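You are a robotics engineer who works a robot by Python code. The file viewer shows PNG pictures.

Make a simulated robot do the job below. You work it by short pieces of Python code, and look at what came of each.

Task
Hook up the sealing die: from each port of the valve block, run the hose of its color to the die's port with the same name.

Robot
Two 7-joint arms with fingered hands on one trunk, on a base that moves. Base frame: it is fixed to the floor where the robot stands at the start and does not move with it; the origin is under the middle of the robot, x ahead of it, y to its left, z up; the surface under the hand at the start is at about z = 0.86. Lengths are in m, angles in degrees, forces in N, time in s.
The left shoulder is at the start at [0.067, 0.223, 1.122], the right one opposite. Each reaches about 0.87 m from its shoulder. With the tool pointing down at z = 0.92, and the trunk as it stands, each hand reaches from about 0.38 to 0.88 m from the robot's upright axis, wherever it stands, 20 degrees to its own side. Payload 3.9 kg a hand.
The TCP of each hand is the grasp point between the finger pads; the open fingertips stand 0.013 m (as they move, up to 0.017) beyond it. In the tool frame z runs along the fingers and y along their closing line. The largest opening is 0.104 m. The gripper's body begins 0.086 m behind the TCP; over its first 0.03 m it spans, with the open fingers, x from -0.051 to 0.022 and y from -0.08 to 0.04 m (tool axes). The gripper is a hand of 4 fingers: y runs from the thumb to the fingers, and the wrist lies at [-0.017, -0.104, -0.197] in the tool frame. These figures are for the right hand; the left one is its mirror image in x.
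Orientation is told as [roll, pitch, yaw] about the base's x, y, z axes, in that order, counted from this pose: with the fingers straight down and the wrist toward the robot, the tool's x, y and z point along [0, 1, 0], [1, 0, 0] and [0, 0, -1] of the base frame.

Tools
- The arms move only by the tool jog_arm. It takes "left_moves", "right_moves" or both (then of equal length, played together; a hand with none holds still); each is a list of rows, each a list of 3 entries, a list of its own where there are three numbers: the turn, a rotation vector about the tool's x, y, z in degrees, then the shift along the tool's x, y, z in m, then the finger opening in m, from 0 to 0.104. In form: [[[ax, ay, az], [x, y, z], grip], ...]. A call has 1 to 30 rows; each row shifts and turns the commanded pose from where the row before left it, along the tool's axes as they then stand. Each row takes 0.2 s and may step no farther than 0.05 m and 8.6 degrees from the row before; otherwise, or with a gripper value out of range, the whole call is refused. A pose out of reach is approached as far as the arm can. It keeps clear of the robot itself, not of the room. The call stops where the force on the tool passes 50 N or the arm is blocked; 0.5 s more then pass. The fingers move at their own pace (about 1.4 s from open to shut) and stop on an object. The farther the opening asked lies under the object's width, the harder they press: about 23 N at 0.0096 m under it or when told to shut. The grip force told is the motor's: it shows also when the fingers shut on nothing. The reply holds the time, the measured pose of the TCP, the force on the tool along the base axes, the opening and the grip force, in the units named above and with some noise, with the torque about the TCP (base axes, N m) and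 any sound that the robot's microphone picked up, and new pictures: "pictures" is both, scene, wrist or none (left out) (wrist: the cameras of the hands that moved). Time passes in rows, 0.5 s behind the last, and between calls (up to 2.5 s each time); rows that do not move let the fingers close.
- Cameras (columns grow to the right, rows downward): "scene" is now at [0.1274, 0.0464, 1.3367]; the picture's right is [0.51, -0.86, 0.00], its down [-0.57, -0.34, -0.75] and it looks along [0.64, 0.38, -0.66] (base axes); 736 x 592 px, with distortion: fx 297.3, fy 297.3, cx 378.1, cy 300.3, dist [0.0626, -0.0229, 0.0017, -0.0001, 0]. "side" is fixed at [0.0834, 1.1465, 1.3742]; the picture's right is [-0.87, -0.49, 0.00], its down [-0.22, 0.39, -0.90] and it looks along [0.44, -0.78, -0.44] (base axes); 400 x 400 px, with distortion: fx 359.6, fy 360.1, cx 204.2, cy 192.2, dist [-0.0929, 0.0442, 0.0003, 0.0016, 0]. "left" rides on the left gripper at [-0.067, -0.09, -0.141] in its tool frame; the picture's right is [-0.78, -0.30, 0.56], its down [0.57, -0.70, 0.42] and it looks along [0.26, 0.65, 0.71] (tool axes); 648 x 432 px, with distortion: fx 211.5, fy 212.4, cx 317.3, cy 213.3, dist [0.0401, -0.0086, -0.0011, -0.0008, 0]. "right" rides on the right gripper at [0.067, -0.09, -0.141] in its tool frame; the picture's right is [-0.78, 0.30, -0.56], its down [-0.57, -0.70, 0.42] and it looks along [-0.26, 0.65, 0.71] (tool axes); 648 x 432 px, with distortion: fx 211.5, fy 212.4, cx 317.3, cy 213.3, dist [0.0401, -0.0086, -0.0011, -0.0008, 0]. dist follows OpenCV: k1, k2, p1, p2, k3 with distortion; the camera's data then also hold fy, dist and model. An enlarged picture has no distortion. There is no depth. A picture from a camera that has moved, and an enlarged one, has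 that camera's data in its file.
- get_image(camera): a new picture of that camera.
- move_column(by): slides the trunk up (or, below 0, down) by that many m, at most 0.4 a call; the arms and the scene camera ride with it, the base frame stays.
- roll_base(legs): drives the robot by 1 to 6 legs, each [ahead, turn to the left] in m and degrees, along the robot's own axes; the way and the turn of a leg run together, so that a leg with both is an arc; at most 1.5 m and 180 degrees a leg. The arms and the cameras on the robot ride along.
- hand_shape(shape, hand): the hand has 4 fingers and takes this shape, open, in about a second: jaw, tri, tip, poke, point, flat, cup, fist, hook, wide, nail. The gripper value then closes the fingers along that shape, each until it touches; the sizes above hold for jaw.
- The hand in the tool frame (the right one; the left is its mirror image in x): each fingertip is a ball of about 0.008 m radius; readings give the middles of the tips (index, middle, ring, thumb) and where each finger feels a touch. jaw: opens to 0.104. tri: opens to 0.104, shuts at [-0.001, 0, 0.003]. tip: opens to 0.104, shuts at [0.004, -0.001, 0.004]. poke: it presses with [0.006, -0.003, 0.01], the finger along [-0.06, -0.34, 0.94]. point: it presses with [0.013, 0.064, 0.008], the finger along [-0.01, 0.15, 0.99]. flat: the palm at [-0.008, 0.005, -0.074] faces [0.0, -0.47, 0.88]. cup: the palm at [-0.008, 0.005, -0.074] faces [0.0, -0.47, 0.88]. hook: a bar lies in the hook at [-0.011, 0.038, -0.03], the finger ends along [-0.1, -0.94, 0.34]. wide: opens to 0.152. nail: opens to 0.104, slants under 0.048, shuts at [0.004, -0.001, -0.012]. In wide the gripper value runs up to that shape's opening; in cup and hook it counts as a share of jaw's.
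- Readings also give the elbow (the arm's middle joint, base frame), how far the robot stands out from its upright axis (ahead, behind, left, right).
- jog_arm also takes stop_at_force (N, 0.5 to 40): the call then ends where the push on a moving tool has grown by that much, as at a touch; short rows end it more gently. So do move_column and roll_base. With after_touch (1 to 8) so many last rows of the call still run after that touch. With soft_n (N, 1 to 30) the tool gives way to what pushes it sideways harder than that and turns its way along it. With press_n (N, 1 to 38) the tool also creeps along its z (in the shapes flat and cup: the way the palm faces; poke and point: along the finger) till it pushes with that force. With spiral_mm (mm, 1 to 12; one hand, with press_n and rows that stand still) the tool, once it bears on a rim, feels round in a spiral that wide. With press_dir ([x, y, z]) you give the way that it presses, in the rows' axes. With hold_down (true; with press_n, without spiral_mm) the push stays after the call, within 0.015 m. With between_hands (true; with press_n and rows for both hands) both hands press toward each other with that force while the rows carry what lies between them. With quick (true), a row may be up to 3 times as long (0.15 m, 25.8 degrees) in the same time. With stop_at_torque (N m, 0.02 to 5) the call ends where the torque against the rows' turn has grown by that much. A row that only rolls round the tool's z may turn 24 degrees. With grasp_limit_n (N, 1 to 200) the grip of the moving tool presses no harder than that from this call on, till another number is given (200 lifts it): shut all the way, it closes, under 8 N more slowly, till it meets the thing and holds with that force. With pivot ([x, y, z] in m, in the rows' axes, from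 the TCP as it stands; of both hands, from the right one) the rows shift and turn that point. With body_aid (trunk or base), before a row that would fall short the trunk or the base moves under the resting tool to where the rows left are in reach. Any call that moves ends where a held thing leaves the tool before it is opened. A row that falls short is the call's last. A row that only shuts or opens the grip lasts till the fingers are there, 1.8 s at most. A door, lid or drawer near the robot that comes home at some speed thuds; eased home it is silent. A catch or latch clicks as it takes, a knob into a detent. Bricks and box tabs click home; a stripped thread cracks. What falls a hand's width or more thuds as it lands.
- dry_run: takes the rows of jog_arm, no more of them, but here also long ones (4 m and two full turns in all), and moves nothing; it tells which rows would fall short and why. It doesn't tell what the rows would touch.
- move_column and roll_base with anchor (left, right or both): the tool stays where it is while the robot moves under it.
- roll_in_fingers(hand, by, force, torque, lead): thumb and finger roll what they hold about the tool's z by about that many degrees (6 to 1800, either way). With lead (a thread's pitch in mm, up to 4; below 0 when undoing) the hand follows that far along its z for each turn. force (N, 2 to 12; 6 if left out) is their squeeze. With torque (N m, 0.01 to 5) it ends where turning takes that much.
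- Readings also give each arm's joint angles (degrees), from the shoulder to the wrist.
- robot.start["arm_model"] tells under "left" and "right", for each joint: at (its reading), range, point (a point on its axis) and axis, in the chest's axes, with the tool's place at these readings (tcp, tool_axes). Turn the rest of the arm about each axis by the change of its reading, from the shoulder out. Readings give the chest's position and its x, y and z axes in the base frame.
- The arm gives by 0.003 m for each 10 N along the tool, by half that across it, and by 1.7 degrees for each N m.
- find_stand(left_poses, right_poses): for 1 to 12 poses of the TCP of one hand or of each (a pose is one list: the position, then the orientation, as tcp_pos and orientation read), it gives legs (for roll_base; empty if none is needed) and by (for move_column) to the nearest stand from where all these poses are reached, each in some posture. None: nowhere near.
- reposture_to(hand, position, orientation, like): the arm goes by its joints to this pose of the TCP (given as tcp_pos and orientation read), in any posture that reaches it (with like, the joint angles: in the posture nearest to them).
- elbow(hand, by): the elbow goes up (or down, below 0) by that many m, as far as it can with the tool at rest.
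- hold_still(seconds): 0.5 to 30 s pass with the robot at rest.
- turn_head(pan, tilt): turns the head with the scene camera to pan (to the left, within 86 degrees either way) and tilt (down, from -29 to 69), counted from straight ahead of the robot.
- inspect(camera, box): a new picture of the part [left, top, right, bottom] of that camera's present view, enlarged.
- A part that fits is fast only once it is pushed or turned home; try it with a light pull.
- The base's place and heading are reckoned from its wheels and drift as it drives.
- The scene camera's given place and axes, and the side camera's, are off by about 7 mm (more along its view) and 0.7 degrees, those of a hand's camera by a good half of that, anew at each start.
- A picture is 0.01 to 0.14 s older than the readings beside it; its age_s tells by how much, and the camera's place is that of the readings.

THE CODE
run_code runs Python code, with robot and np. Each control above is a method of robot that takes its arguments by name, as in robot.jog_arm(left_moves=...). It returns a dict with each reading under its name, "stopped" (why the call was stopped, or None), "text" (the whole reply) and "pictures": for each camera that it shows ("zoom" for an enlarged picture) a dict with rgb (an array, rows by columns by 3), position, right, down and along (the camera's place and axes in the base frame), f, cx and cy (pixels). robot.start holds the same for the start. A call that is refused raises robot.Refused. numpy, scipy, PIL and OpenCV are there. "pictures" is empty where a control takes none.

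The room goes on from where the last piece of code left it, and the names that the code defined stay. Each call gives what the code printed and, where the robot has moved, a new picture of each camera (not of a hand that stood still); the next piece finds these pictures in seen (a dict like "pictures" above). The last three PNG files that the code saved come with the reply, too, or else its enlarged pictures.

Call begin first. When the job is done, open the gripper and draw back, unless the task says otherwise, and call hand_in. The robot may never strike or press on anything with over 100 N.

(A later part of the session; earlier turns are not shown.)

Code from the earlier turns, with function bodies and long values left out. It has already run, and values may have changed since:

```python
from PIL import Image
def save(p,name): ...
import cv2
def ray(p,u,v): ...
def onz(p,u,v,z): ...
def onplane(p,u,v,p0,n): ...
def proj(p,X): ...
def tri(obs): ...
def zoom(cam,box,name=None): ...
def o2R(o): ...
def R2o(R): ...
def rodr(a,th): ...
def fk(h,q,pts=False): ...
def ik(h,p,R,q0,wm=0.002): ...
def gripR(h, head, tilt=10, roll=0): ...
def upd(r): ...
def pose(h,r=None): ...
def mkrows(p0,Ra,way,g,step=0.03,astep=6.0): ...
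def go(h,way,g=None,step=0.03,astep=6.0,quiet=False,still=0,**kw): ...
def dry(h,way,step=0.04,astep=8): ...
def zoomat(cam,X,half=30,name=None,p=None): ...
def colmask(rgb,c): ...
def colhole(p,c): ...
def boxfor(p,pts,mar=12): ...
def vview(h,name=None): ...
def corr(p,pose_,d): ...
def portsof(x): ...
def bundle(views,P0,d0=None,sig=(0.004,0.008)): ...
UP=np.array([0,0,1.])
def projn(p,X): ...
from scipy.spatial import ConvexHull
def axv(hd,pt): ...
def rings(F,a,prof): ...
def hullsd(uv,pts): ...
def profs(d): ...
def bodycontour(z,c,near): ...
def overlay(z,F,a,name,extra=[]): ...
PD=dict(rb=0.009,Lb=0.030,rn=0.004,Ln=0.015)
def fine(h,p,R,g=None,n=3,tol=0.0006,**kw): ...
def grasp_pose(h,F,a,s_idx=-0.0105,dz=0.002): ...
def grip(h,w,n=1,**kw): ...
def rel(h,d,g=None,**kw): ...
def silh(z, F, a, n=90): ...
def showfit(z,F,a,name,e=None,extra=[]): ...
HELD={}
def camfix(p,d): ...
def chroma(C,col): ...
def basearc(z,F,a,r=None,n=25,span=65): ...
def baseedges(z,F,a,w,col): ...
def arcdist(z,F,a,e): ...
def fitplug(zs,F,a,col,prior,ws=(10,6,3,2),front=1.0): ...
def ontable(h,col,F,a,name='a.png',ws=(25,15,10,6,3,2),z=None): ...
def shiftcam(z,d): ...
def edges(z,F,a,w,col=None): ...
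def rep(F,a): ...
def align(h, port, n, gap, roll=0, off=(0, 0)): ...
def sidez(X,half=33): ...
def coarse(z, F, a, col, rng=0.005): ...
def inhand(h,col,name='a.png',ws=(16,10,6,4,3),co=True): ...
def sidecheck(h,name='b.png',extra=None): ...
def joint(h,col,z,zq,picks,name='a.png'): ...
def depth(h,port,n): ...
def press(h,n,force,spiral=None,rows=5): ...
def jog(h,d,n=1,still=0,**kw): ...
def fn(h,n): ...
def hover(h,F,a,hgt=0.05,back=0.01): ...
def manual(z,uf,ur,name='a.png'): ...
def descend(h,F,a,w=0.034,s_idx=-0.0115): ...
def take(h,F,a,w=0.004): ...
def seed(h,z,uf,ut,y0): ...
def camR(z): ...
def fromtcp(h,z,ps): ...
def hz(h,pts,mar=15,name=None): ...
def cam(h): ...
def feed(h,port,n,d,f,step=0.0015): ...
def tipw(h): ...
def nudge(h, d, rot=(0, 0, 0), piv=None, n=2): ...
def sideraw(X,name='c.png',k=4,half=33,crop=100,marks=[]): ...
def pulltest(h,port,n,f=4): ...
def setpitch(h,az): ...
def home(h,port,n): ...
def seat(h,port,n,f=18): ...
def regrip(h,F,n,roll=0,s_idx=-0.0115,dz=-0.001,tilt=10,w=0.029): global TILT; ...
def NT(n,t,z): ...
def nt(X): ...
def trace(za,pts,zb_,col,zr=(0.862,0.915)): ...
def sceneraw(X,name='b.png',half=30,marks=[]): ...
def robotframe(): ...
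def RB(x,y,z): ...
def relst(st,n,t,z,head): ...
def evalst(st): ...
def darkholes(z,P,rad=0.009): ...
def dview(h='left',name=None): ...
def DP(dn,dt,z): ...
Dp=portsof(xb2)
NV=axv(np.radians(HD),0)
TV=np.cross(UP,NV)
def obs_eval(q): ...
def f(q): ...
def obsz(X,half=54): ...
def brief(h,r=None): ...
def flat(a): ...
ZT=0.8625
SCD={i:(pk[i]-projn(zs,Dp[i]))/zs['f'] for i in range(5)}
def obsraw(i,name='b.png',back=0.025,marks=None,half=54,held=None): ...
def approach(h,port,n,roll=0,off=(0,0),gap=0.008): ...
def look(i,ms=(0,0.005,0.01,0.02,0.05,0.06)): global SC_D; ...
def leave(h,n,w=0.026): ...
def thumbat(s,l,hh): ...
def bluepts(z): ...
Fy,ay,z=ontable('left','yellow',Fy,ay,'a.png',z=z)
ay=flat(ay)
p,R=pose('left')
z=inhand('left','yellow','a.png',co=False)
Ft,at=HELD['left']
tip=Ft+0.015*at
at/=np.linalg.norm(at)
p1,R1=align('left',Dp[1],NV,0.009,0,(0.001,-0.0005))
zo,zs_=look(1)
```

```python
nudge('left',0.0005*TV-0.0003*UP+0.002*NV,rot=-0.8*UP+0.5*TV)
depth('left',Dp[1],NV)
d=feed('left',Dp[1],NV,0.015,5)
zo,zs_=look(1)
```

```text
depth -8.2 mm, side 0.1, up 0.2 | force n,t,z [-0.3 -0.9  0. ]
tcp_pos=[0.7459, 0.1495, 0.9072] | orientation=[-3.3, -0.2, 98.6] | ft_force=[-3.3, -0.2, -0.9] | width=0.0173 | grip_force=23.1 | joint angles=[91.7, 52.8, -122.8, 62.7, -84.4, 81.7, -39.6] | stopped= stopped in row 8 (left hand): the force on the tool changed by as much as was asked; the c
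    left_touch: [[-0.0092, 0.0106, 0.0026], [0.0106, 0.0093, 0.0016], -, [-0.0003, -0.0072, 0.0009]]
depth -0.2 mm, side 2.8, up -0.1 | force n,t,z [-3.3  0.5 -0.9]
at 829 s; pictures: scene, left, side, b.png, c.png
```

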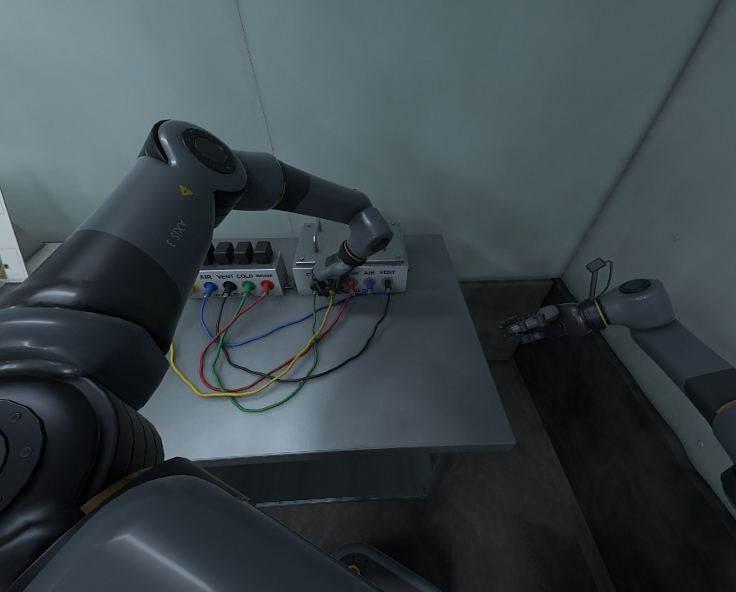

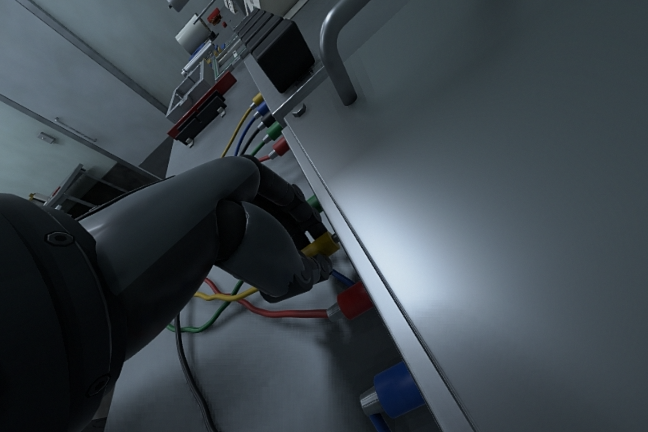

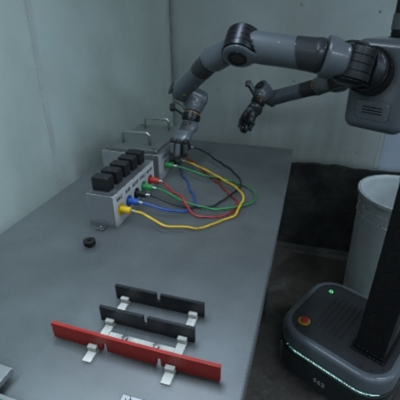

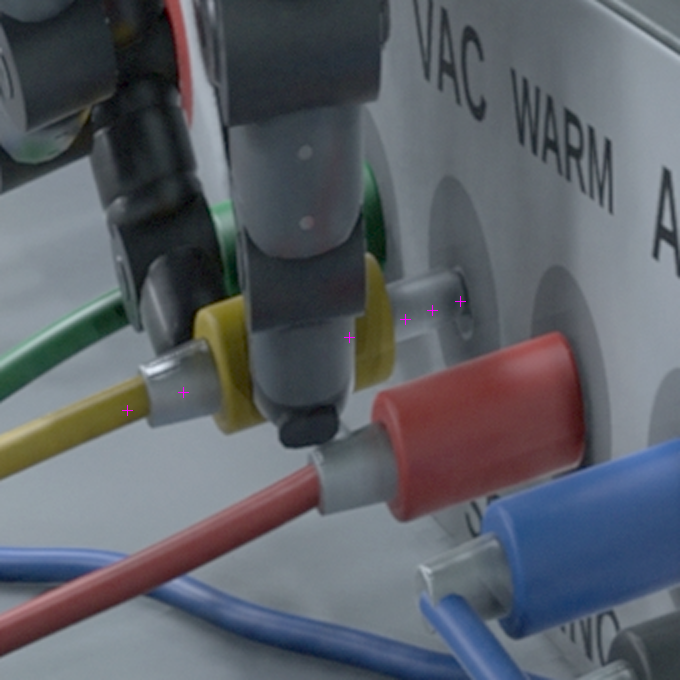

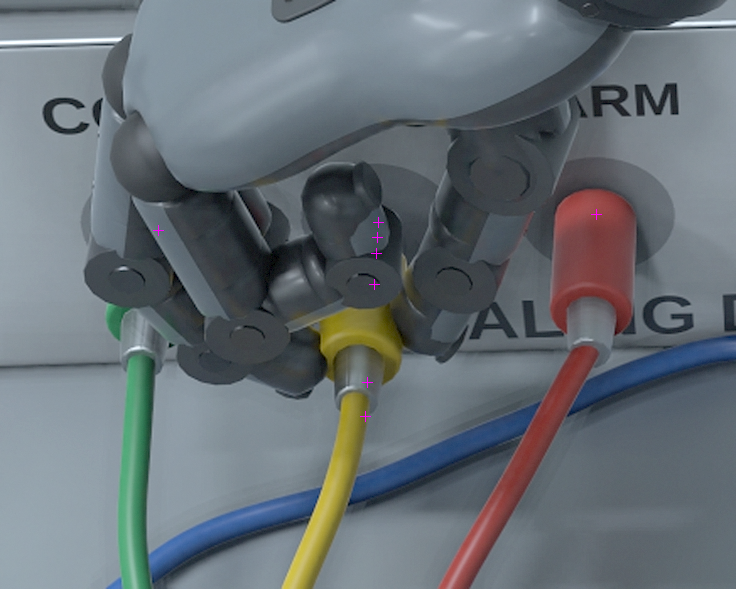

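```python
jog('left',-0.002*NV,n=2,still=1);depth('left',Dp[1],NV)
jog('left',-0.0022*TV,n=2,still=1);depth('left',Dp[1],NV)
zo,zs_=look(1)
```

```text
depth -0.4 mm, side 1.7, up 0.6 | force n,t,z [ 1.   1.  -0.6]
depth -1.4 mm, side -1.0, up -2.4 | force n,t,z [ 0.2  0.6 -0.8]
at 831 s; pictures: scene, side, b.png, c.png
```

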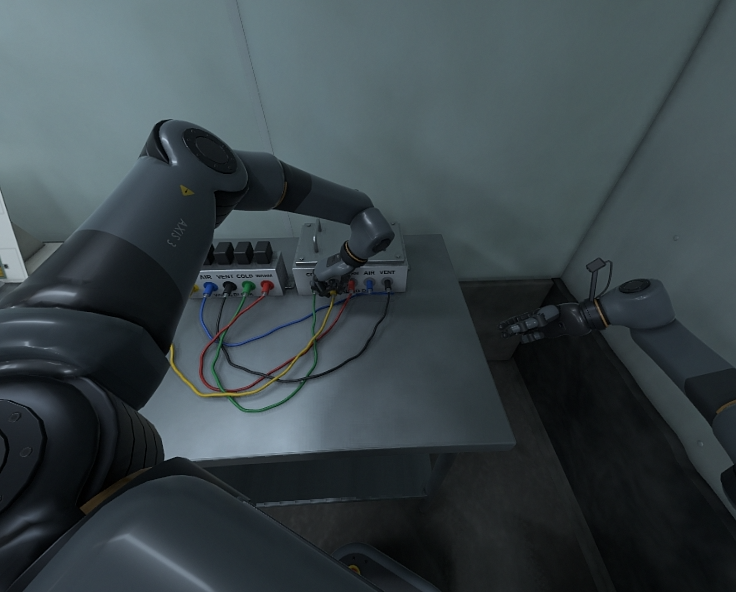

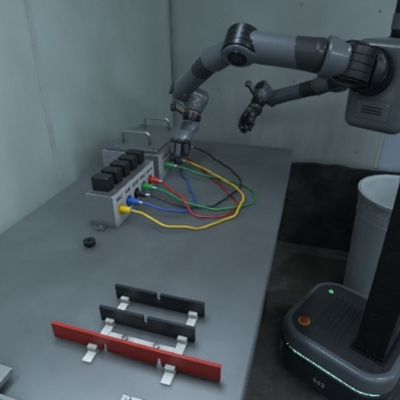

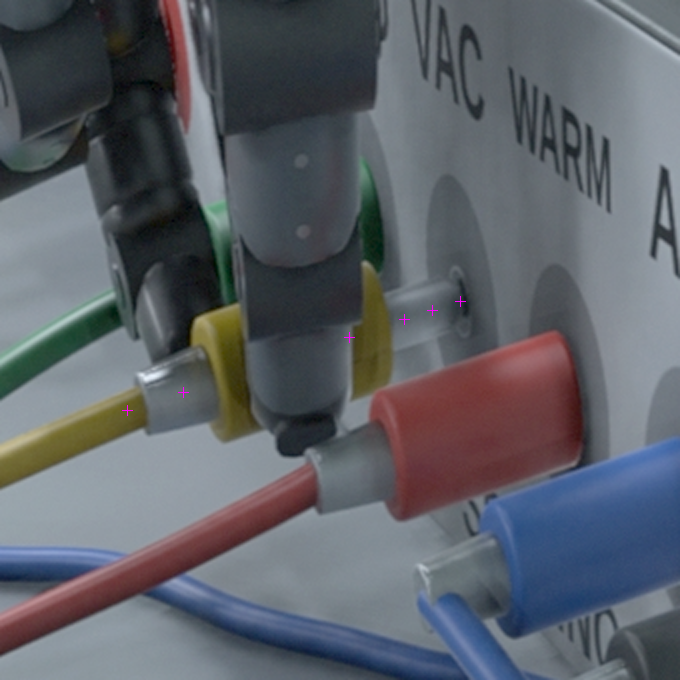

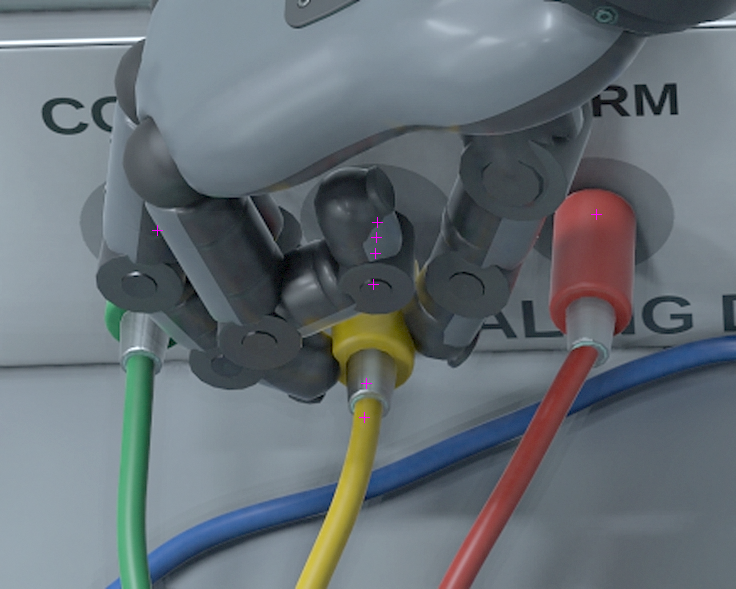

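```python
d=feed('left',Dp[1],NV,0.009,5,step=0.001)
zo,zs_=look(1)
```

```text
tcp_pos=[0.7517, 0.1495, 0.9052] | orientation=[-3.3, -0.1, 98.5] | ft_force=[-2.6, 0.4, -0.6] | width=0.0174 | grip_force=22.2 | joint angles=[91.2, 51.9, -122.5, 60.9, -84.2, 81.9, -40.5] | stopped= stopped in row 9 (left hand): the force on the tool changed by as much as was asked; the c
    left_touch: [[-0.0084, 0.0114, 0.003], [0.0117, 0.0093, 0.0032], -, [0.0001, -0.0079, 0.0007]]
depth 5.5 mm, side 1.5, up -2.1 | force n,t,z [-2.5  0.9 -0.6]
at 833 s; pictures: scene, left, side, b.png, c.png
```

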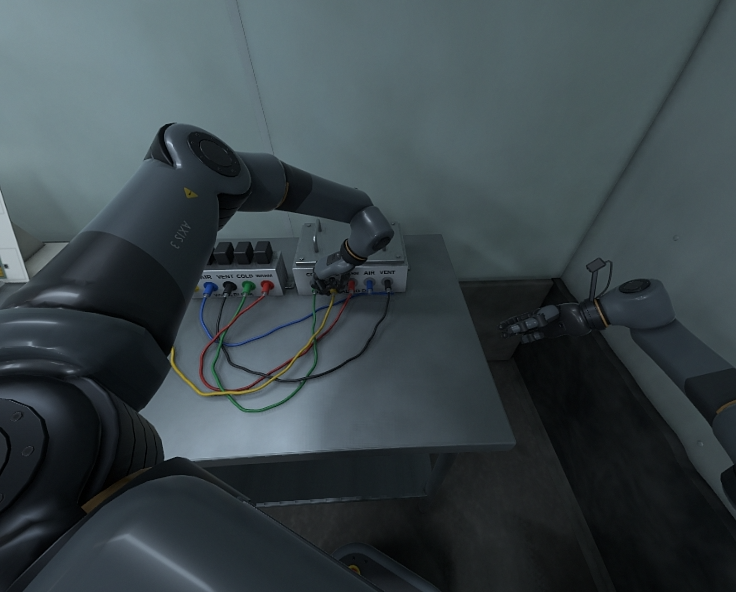

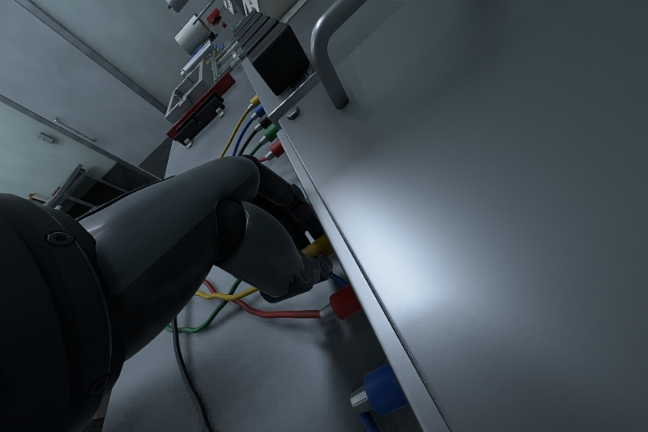

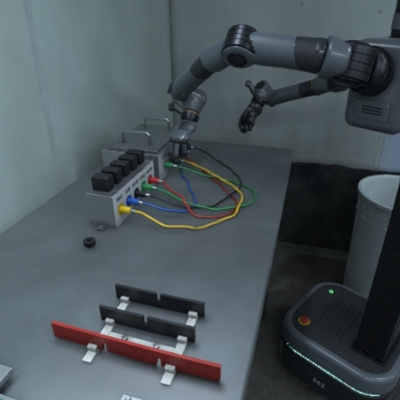

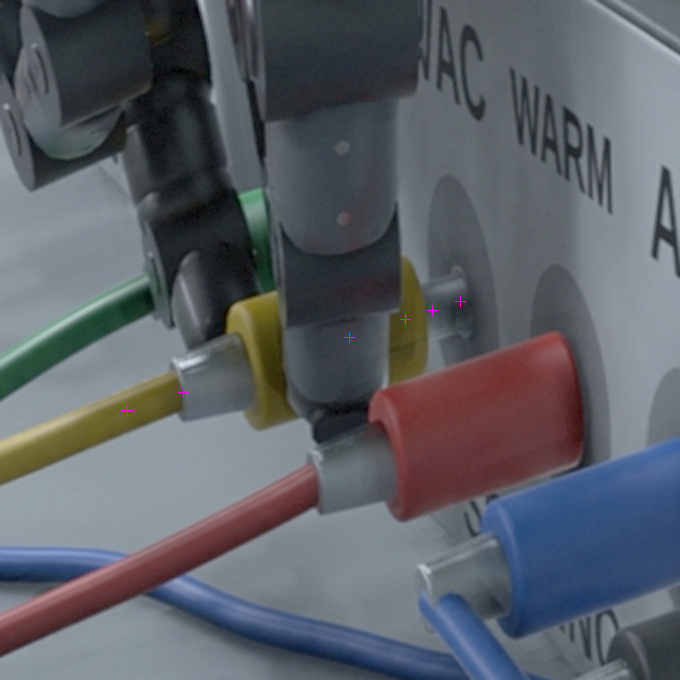

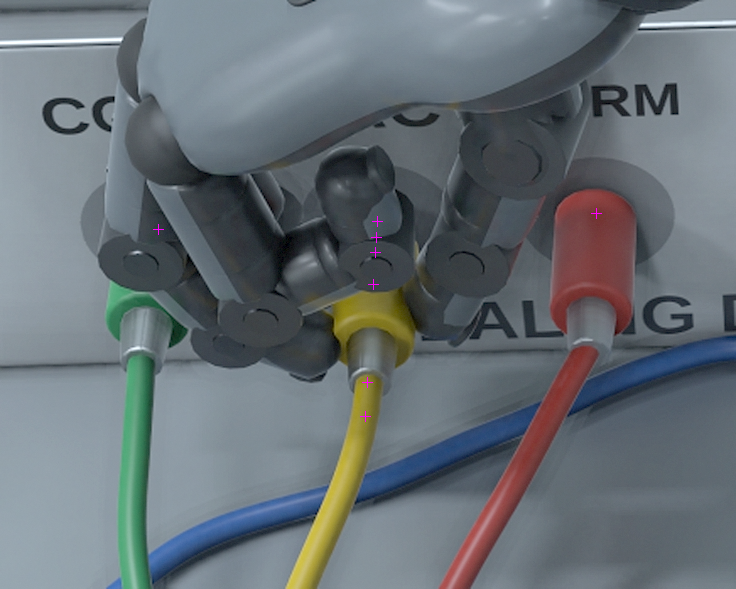

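```python
s=home('left',Dp[1],NV);print('snap',s)
if s: seat('left',Dp[1],NV,17)
brief('left')
zo,zs_=look(1)
```

```text
depth 5.5 mm, side 1.5, up -2.1 | force n,t,z [-2.5  0.9 -0.6]
tcp_pos=[0.7592, 0.1503, 0.9061] | orientation=[-3.1, -0.1, 98.9] | ft_force=[-14.3, -1.9, -0.4] | width=0.0174 | grip_force=22.7 | joint angles=[90.1, 50.5, -122.1, 57.0, -83.6, 82.2, -42.9] | stopped= 
    left_touch: [[-0.0082, 0.0103, 0.0028], [0.0109, 0.0094, 0.0021], -, [0.0013, -0.0083, 0.0026]]
depth 13.0 mm, side 1.0, up -1.3 | force n,t,z [-14.4   1.   -0.4]
tcp_pos=[0.7613, 0.151, 0.9052] | orientation=[-3.8, -0.3, 99.2] | ft_force=[-8.0, -0.4, -1.0] | width=0.0162 | grip_force=22.8 | joint angles=[90.1, 50.5, -122.1, 57.2, -84.0, 82.1, -41.8] | stopped= stopped in row 6 (left hand): the force on the tool changed by as much as was asked; the c
    left_touch: [[-0.0081, 0.0109, 0.0024], [0.0101, 0.0099, 0.0027], -, [0.0004, -0.0069, 0.0021]]
    heard: snap
depth 15.2 mm, side 1.5, up -1.8 | force n,t,z [-7.9  1.2 -1. ]
snap True
depth 15.3 mm, side 1.5, up -1.7 | force n,t,z [-10.1   0.2  -0.1]
depth 15.5 mm, side 1.6, up -1.5 | force n,t,z [-12.6   0.   -2.5]
depth 15.7 mm, side 1.8, up -1.6 | force n,t,z [-15.6   0.7  -0.8]
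depth 15.3 mm, side 0.3, up -1.7 | force n,t,z [-18.4   0.5  -2. ]
tcp_pos=[0.7617, 0.1496, 0.9053] | orientation=[-3.7, -0.3, 99.6] | ft_force=[-18.7, -3.4, -2.0] | mean force=[-18.08, -3.21, -2.01] | width=0.0161 | grip_force=22.9 | joint angles=[89.7, 50.1, -121.9, 56.1, -83.6, 82.3, -42.3] | stopped= 
    left_touch: [[-0.0082, 0.0108, 0.0028], [0.011, 0.0096, 0.0032], -, [0.0023, -0.0069, 0.0021]]
at 842 s; pictures: scene, left, side, b.png, c.png
```

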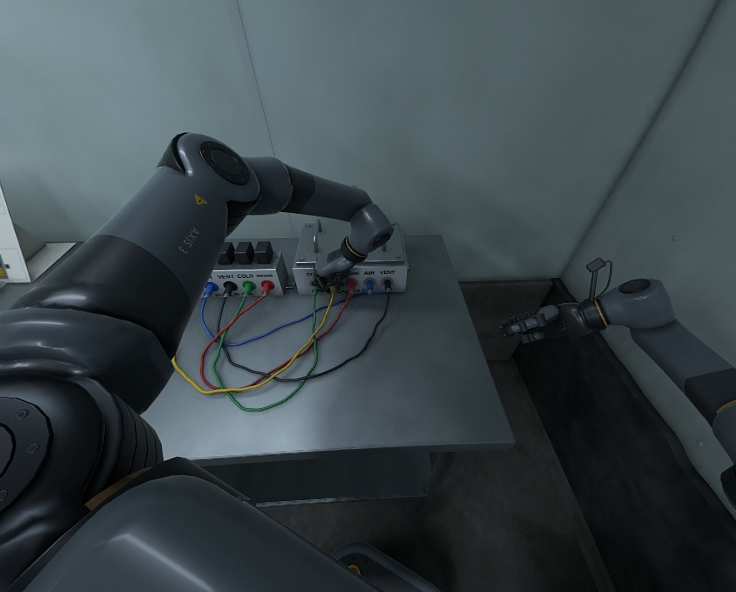

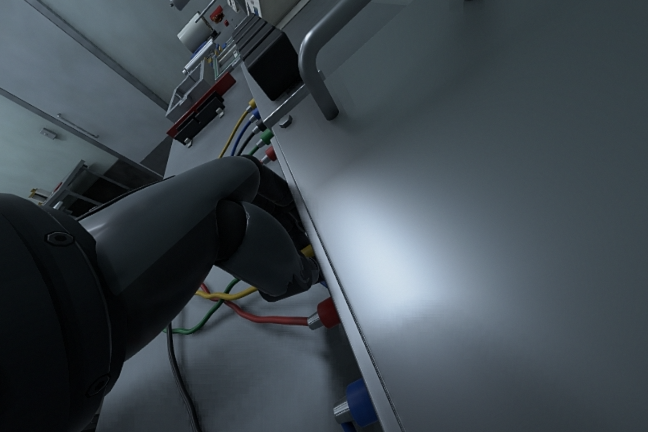

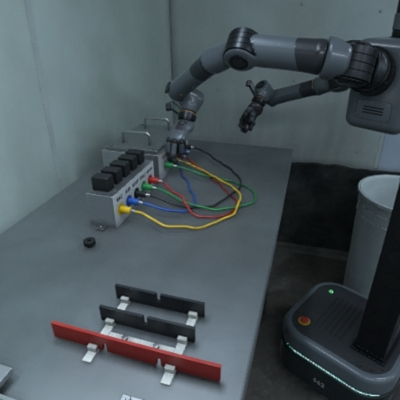

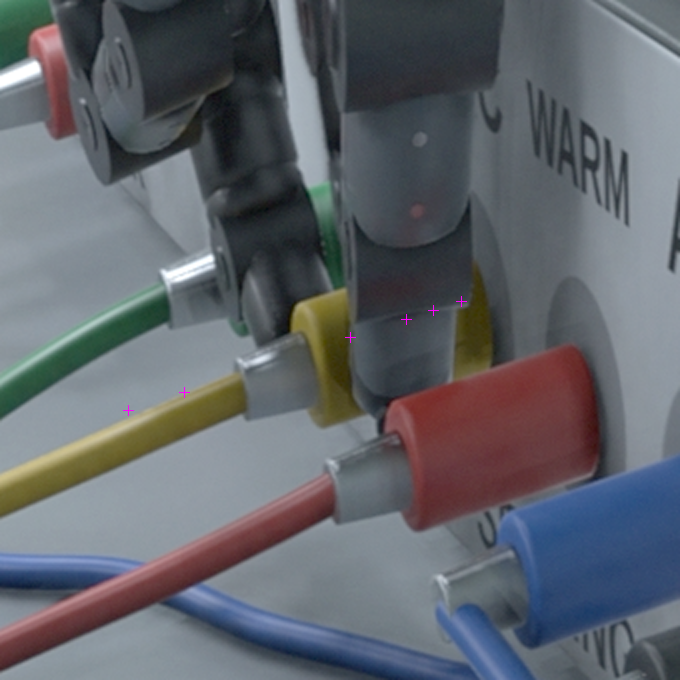

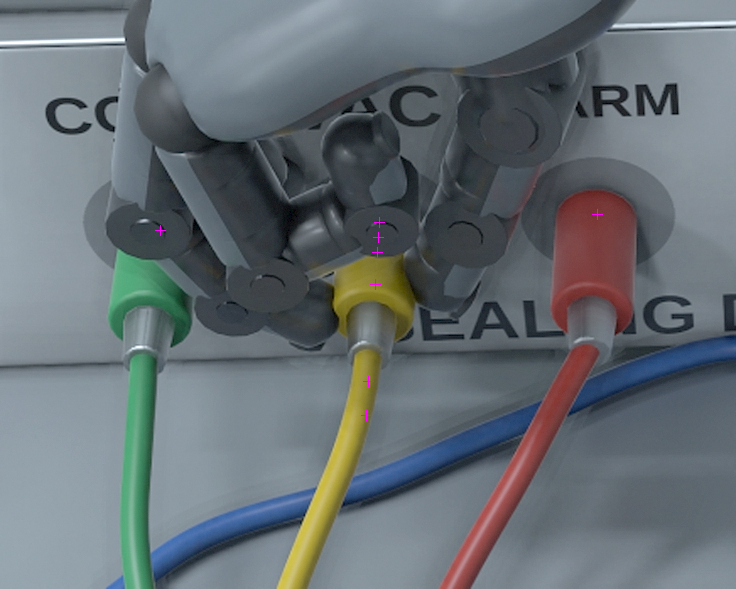

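```python
ok=pulltest('left',Dp[1],NV)
if ok:
    leave('left',NV,0.023)
    rel('left',0.05*UP-0.03*NV,quiet=True)
zo=obsraw(2,'b.png',back=0.02,marks=[],half=70)
SC_D=SCD[2];zs_=sceneraw(Dp[2]-0.02*NV,'c.png',half=62)
```

```text
depth 14.5 mm, side 0.3, up -1.5 | force n,t,z [ 5.5 -0.  -1.5]
holds
at 855 s; pictures: scene, left, side, b.png, c.png
```

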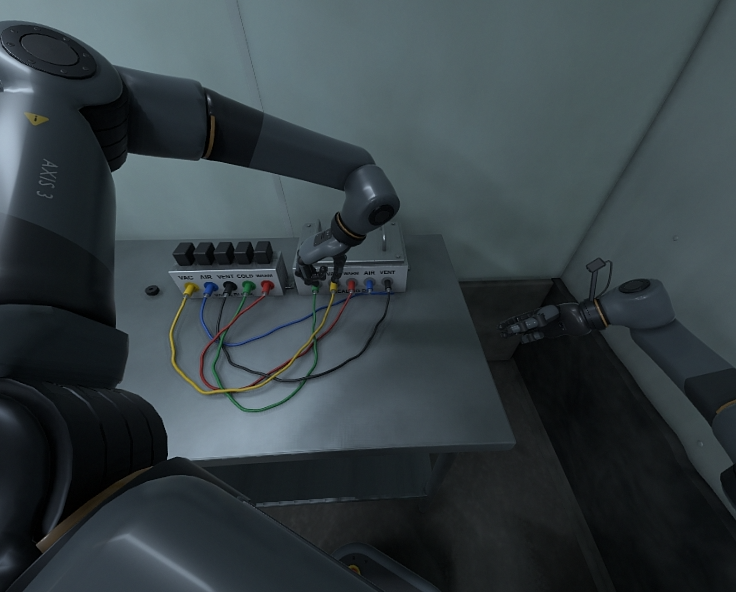

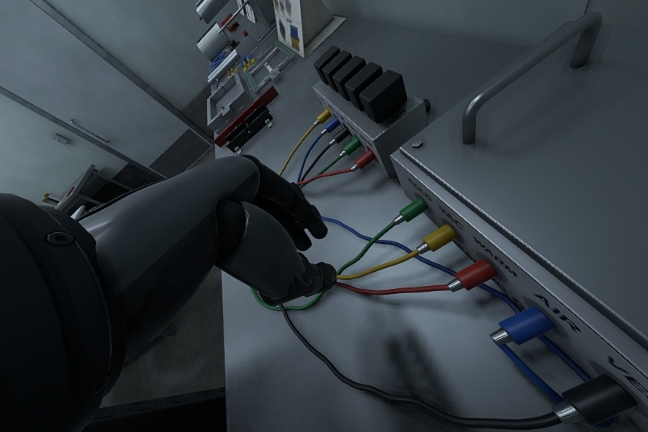

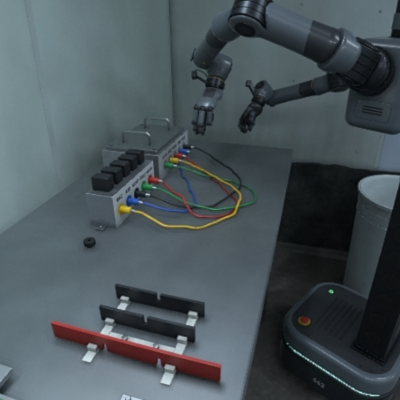

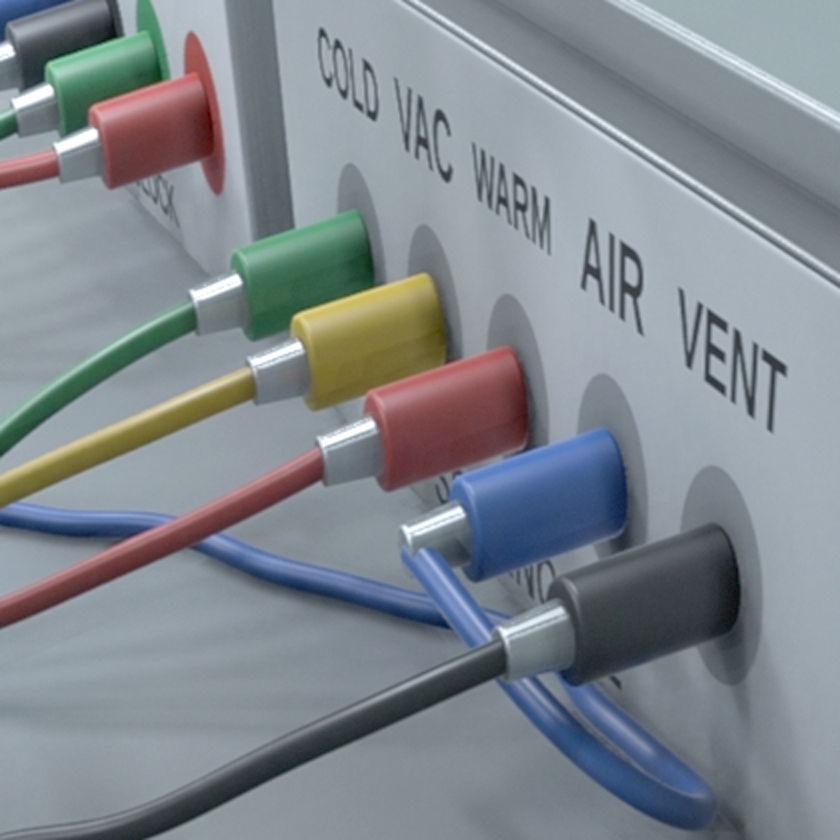

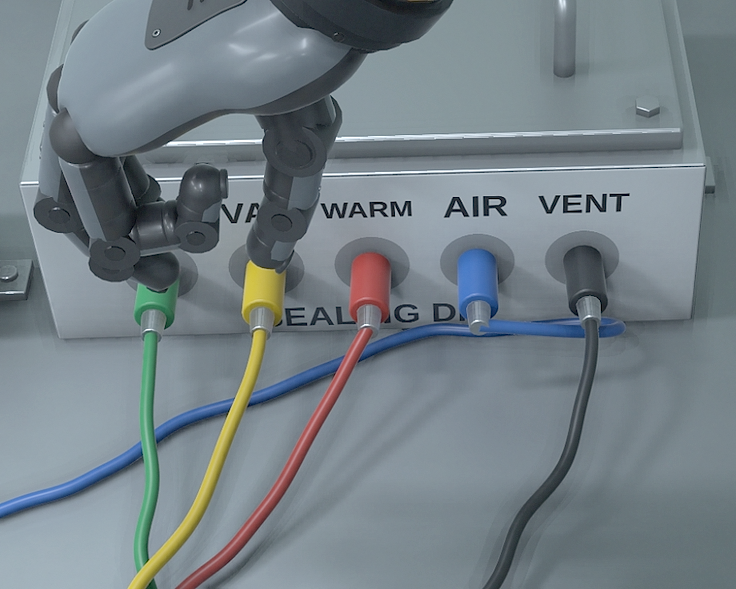

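```python
SC_D=SCD[0]
zs_=sceneraw(NT(0.68,0.1,ZT),'c.png',half=110,marks=[NT(n,t,ZT+0.003) for n in(0.55,0.6,0.65,0.7,0.75) for t in (-0.1,-0.05,0,0.05,0.1,0.15,0.2,0.25)])
im=zo['rgb'].copy()
for i in range(5):
    for pr in profs(PD):
        uv=projn(zo,rings(Dp[i],NV,pr));Hh=uv[ConvexHull(uv).vertices];cv2.polylines(im,[(Hh*16).astype(np.int32)],True,(0,255,255),1,cv2.LINE_AA,4)
Image.fromarray(im).save('b.png')
```

```text
at 855 s; pictures: c.png, b.png
```

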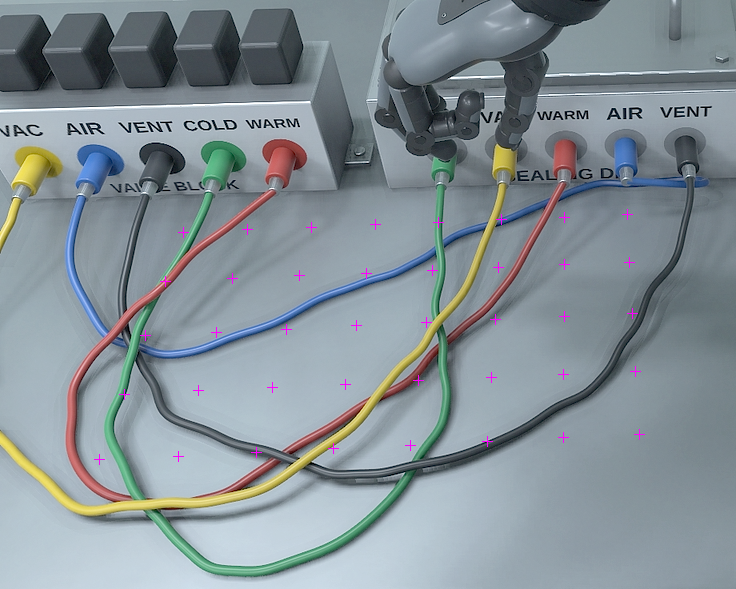

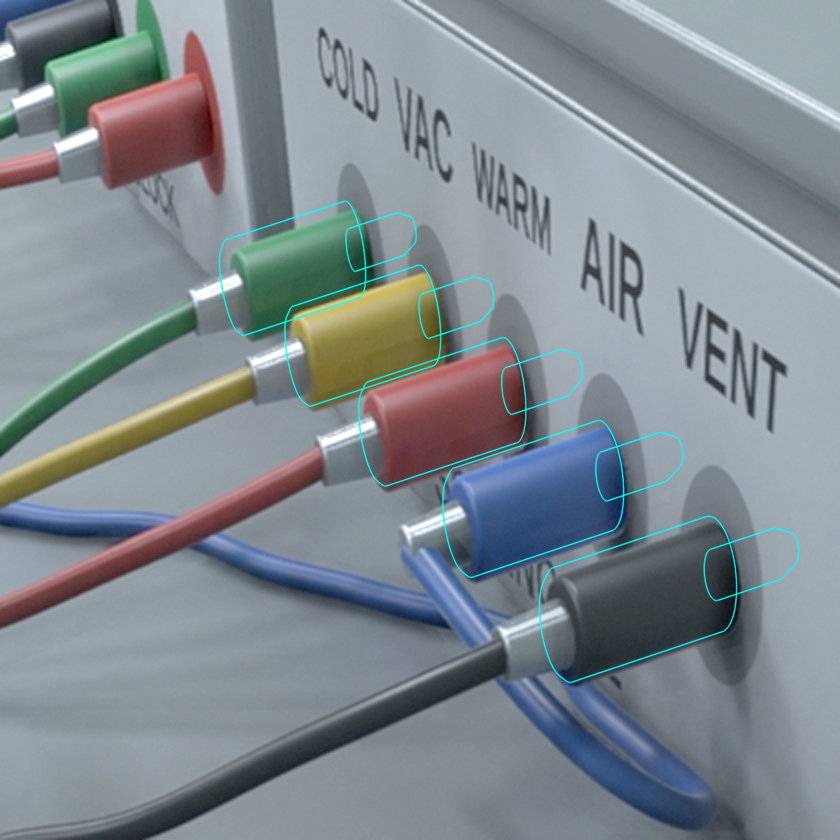

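```python
def hosepts(z,box,zc=ZT+0.003):
    im=z['rgb'].astype(int);m=((im[...,2]-im[...,0])>28)&((im[...,2]-im[...,1])>14)
    vs,us=np.nonzero(m);P=np.array([nt(onz(z,u,v,zc)) for u,v in zip(us[::3],vs[::3])])
    k=(P[:,0]>box[0])&(P[:,0]<box[1])&(P[:,1]>box[2])&(P[:,1]<box[3]);P=P[k]
    c=P.mean(0);u,s,vt=np.linalg.svd(P[:,:2]-c[:2],full_matrices=False);d=vt[0]
    if d[1]>0: d=-d
    print(len(P),c,np.degrees(np.arctan2(d[1],d[0])));return NT(*c),d[0]*NV+d[1]*TV
Hc,Ha=hosepts(zs_,(0.62,0.74,0.085,0.125))
Rh=gripR('left',np.degrees(np.arctan2(Ha[1],Ha[0])),0);ph=Hc+0.06*UP
dry('left',[(ph+0.03*UP,Rh),(Hc+0.008*UP,Rh),(NT(0.62,0.175,ZT+0.015),Rh)])
go('left',[(ph+0.03*UP,Rh)],0.026,quiet=True);fine('left',ph,Rh,n=2);brief('left')
z=hz('left',[Hc+0.04*Ha,Hc-0.04*Ha],15,'a.png')
Hc2,Ha2=hosepts(z,(0.62,0.74,0.085,0.125))
```

```text
182 [0.6892 0.1053 0.8655] -65.68449700095306
14 every row is in reach
left fingertips at the last pose, as now bent (base frame): [[0.592, 0.3, 0.876], [0.581, 0.316, 0.875], [0.549, 0.316, 0.933], [0.556, 0.284, 0.876]]
tcp_pos=[0.6537, 0.2422, 0.9251] | orientation=[0.0, 0.0, 36.1] | ft_force=[0.3, -0.1, 0.0] | width=0.0266 | grip_force=0.1 | joint angles=[100.3, 98.2, -126.5, 112.1, -126.1, 56.6, -77.9] | stopped= 
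8714 [0.6745 0.1065 0.8655] -32.326093268649416
at 860 s; pictures: scene, left, side, a.png
```

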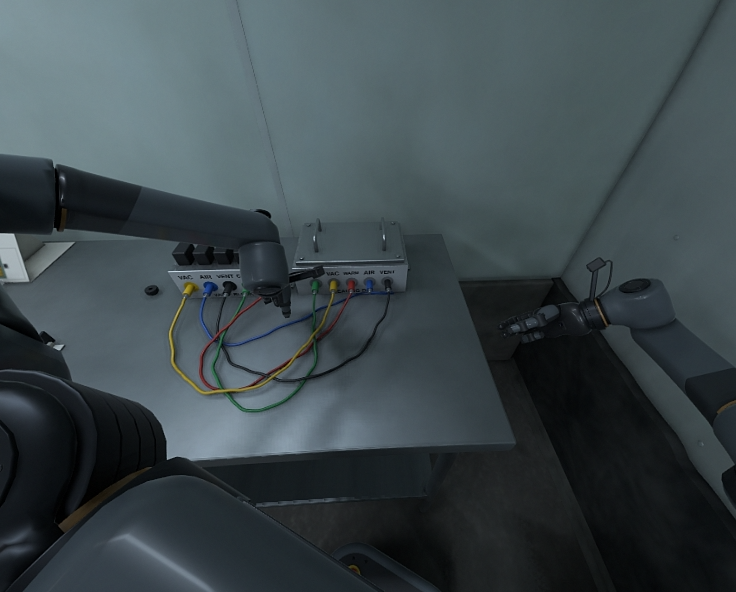

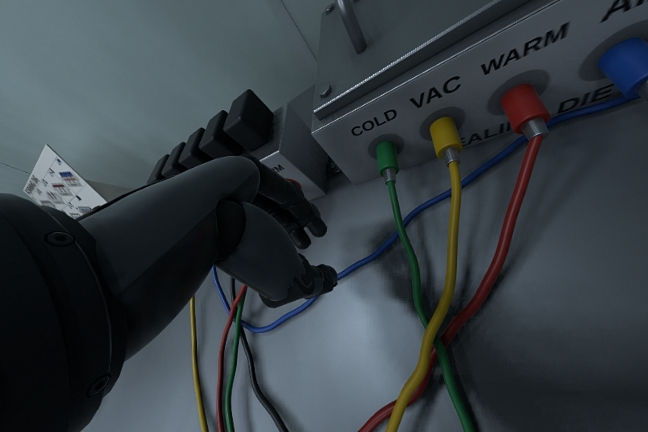

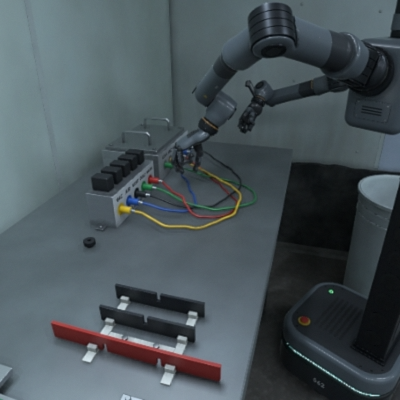

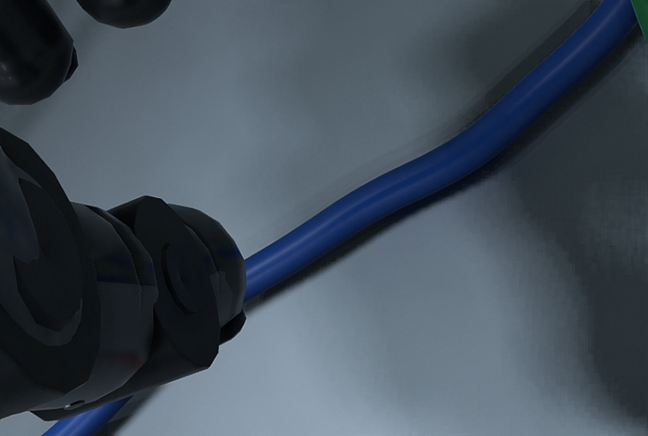

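```python
A,B=onz(z,260,275,ZT+0.003),onz(z,450,163,ZT+0.003);print(nt(A),nt(B))
Ha=(B-A)/np.linalg.norm(B-A);Hc=A+Ha*((Hc-A)@Ha);print(nt(Hc),np.degrees(np.arctan2(Ha@TV,Ha@NV)))
Rh=gripR('left',np.degrees(np.arctan2(Ha[1],Ha[0])),0)
fine('left',Hc+0.03*UP,Rh,0.022,n=2)
r=go('left',[(Hc+0.003*UP,Rh)],step=0.003,stop_at_force=2.5)
grip('left',0.012,1);grip('left',0.0,3);brief('left')
rel('left',0.012*UP,step=0.004,quiet=True,stop_at_force=3);brief('left')
z=hz('left',[Hc+0.04*Ha,Hc-0.04*Ha],15,'a.png')
```

```text
[0.6827 0.116  0.8655] [0.6973 0.082  0.8655]
[0.6876 0.1046 0.8655] -66.83488313292091
tcp_pos=[0.6522, 0.2415, 0.8722] | orientation=[-0.1, 0.0, 35.0] | ft_force=[-0.2, -0.7, -0.5] | width=0.0204 | grip_force=0.1 | joint angles=[92.7, 91.0, -126.4, 108.8, -132.1, 51.9, -68.9] | stopped= stopped in row 9 (left hand): the force on the tool changed by as much as was asked; the c
tcp_pos=[0.6513, 0.2407, 0.8731] | orientation=[-0.1, -0.1, 35.0] | ft_force=[0.1, -0.8, 1.6] | mean force=[0.35, -0.07, 1.12] | width=0.0001 | grip_force=23.1 | joint angles=[92.7, 91.0, -126.4, 108.9, -132.1, 51.9, -68.9] | stopped= 
tcp_pos=[0.6517, 0.2401, 0.8838] | orientation=[0.0, -0.1, 35.0] | ft_force=[0.0, -0.1, 0.4] | width=0.0001 | grip_force=23.1 | joint angles=[91.6, 93.2, -123.1, 109.9, -131.2, 53.5, -71.6] | stopped=
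at 868 s; pictures: scene, left, side, a.png
```

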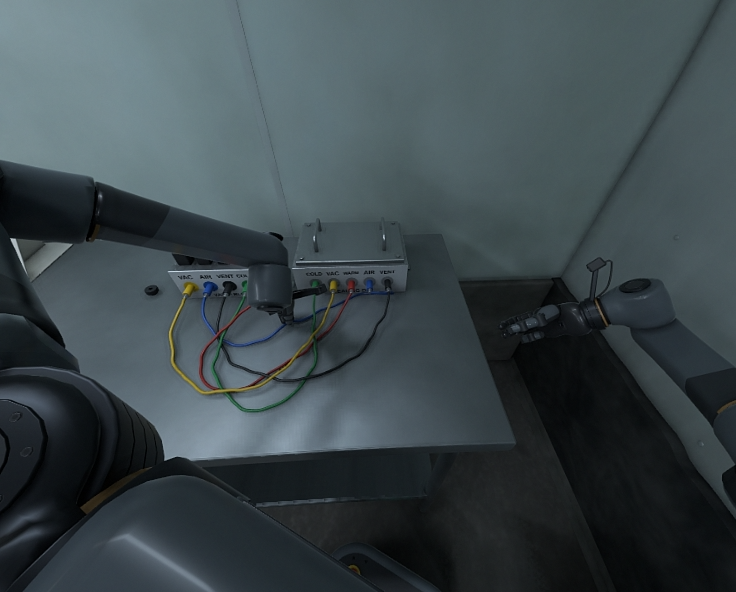

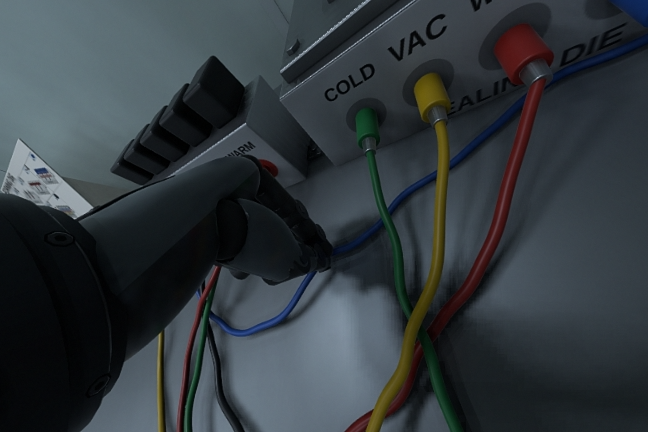

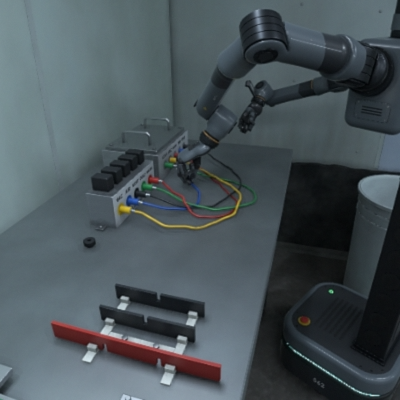

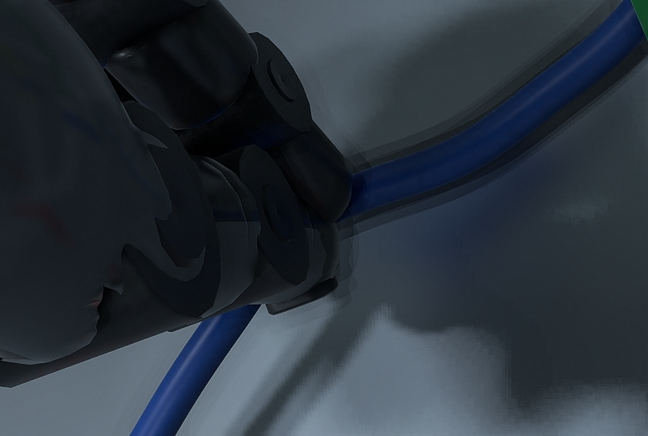

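```python
p,R=pose('left')
r=go('left',[(p+0.04*TV-0.033*NV,R)],step=0.005,stop_at_force=3)
zo=obsraw(3,'b.png',back=0.035,marks=[],half=70)
SC_D=SCD[0];zs_=sceneraw(NT(0.68,0.05,ZT),'c.png',half=110)
```

```text
tcp_pos=[0.6115, 0.2732, 0.8848] | orientation=[0.0, -0.1, 35.0] | ft_force=[0.6, -0.5, 0.1] | width=0.0001 | grip_force=22.9 | joint angles=[90.7, 103.8, -124.5, 117.2, -136.6, 52.7, -73.3] | stopped=
at 871 s; pictures: scene, left, side, b.png, c.png
```

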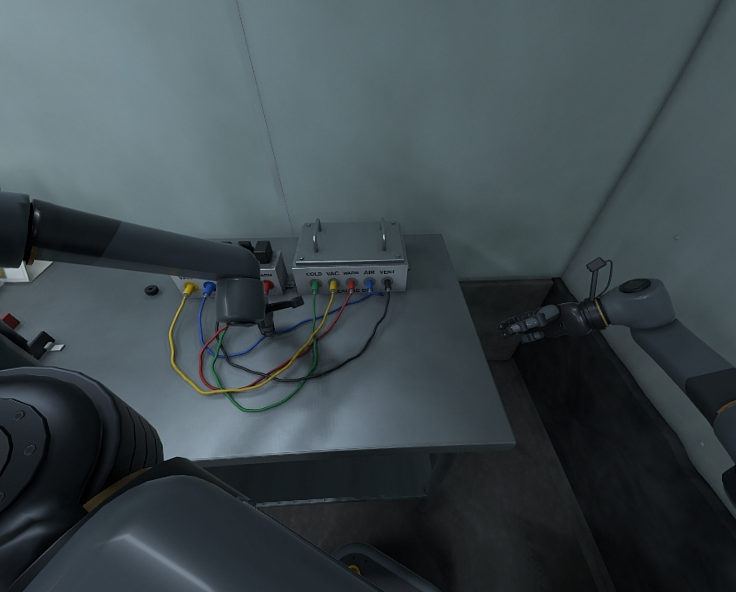

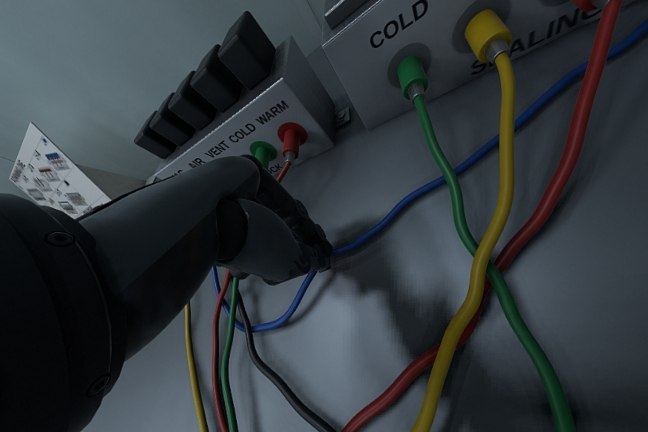

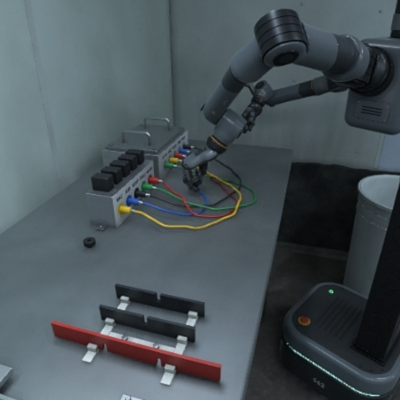

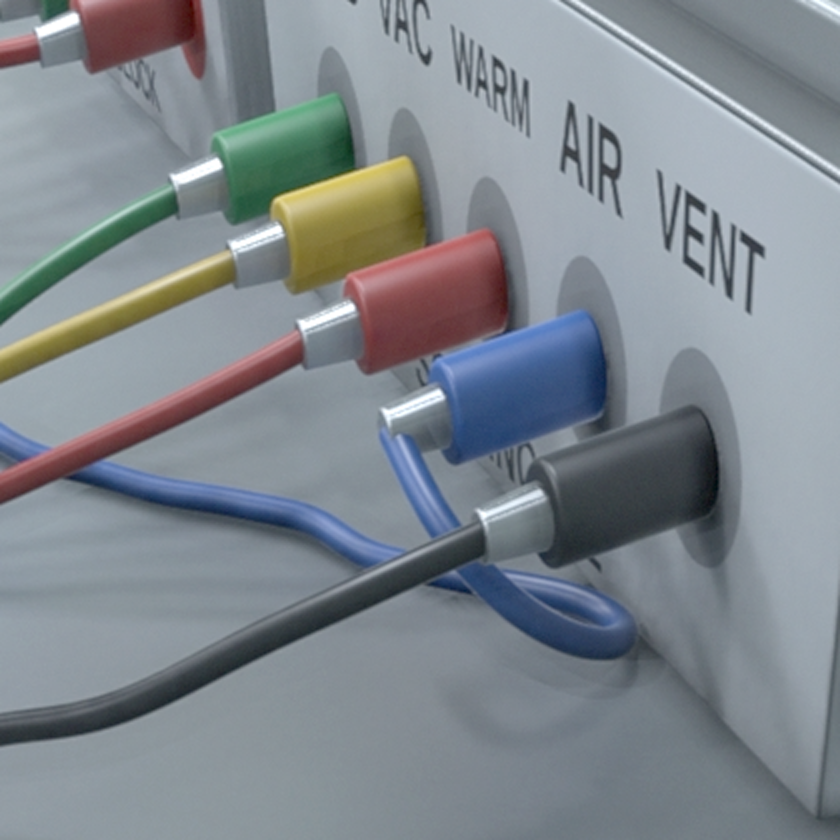

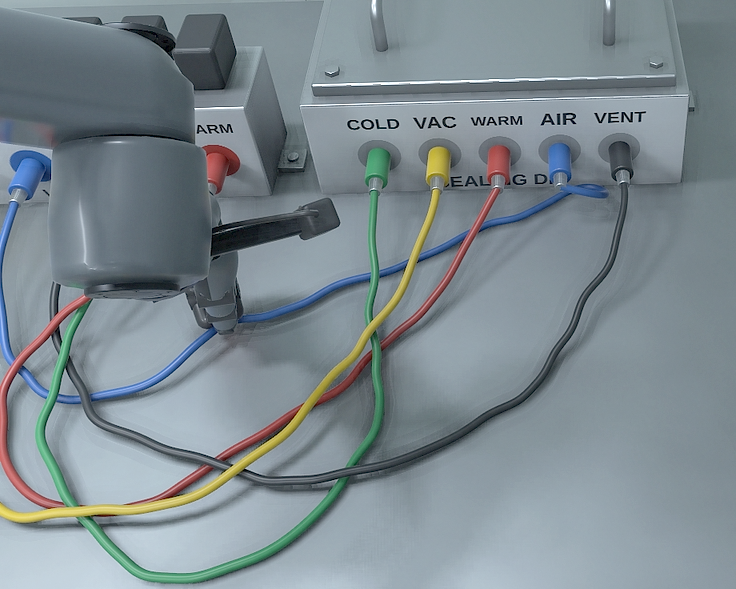

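```python
p,R=pose('left')
r=go('left',[(p+0.025*TV-0.03*NV,R)],step=0.004,stop_at_force=2.5)
zo=obsraw(3,'b.png',back=0.035,marks=[],half=70)
SC_D=SCD[0];zs_=sceneraw(NT(0.68,0.05,ZT),'c.png',half=110)
```

```text
tcp_pos=[0.5775, 0.2927, 0.8835] | orientation=[-0.1, -0.1, 35.0] | ft_force=[0.7, -0.3, 0.6] | width=0.0001 | grip_force=22.5 | joint angles=[88.8, 111.4, -124.9, 122.4, -140.9, 52.1, -74.2] | stopped=
at 874 s; pictures: scene, left, side, b.png, c.png
```

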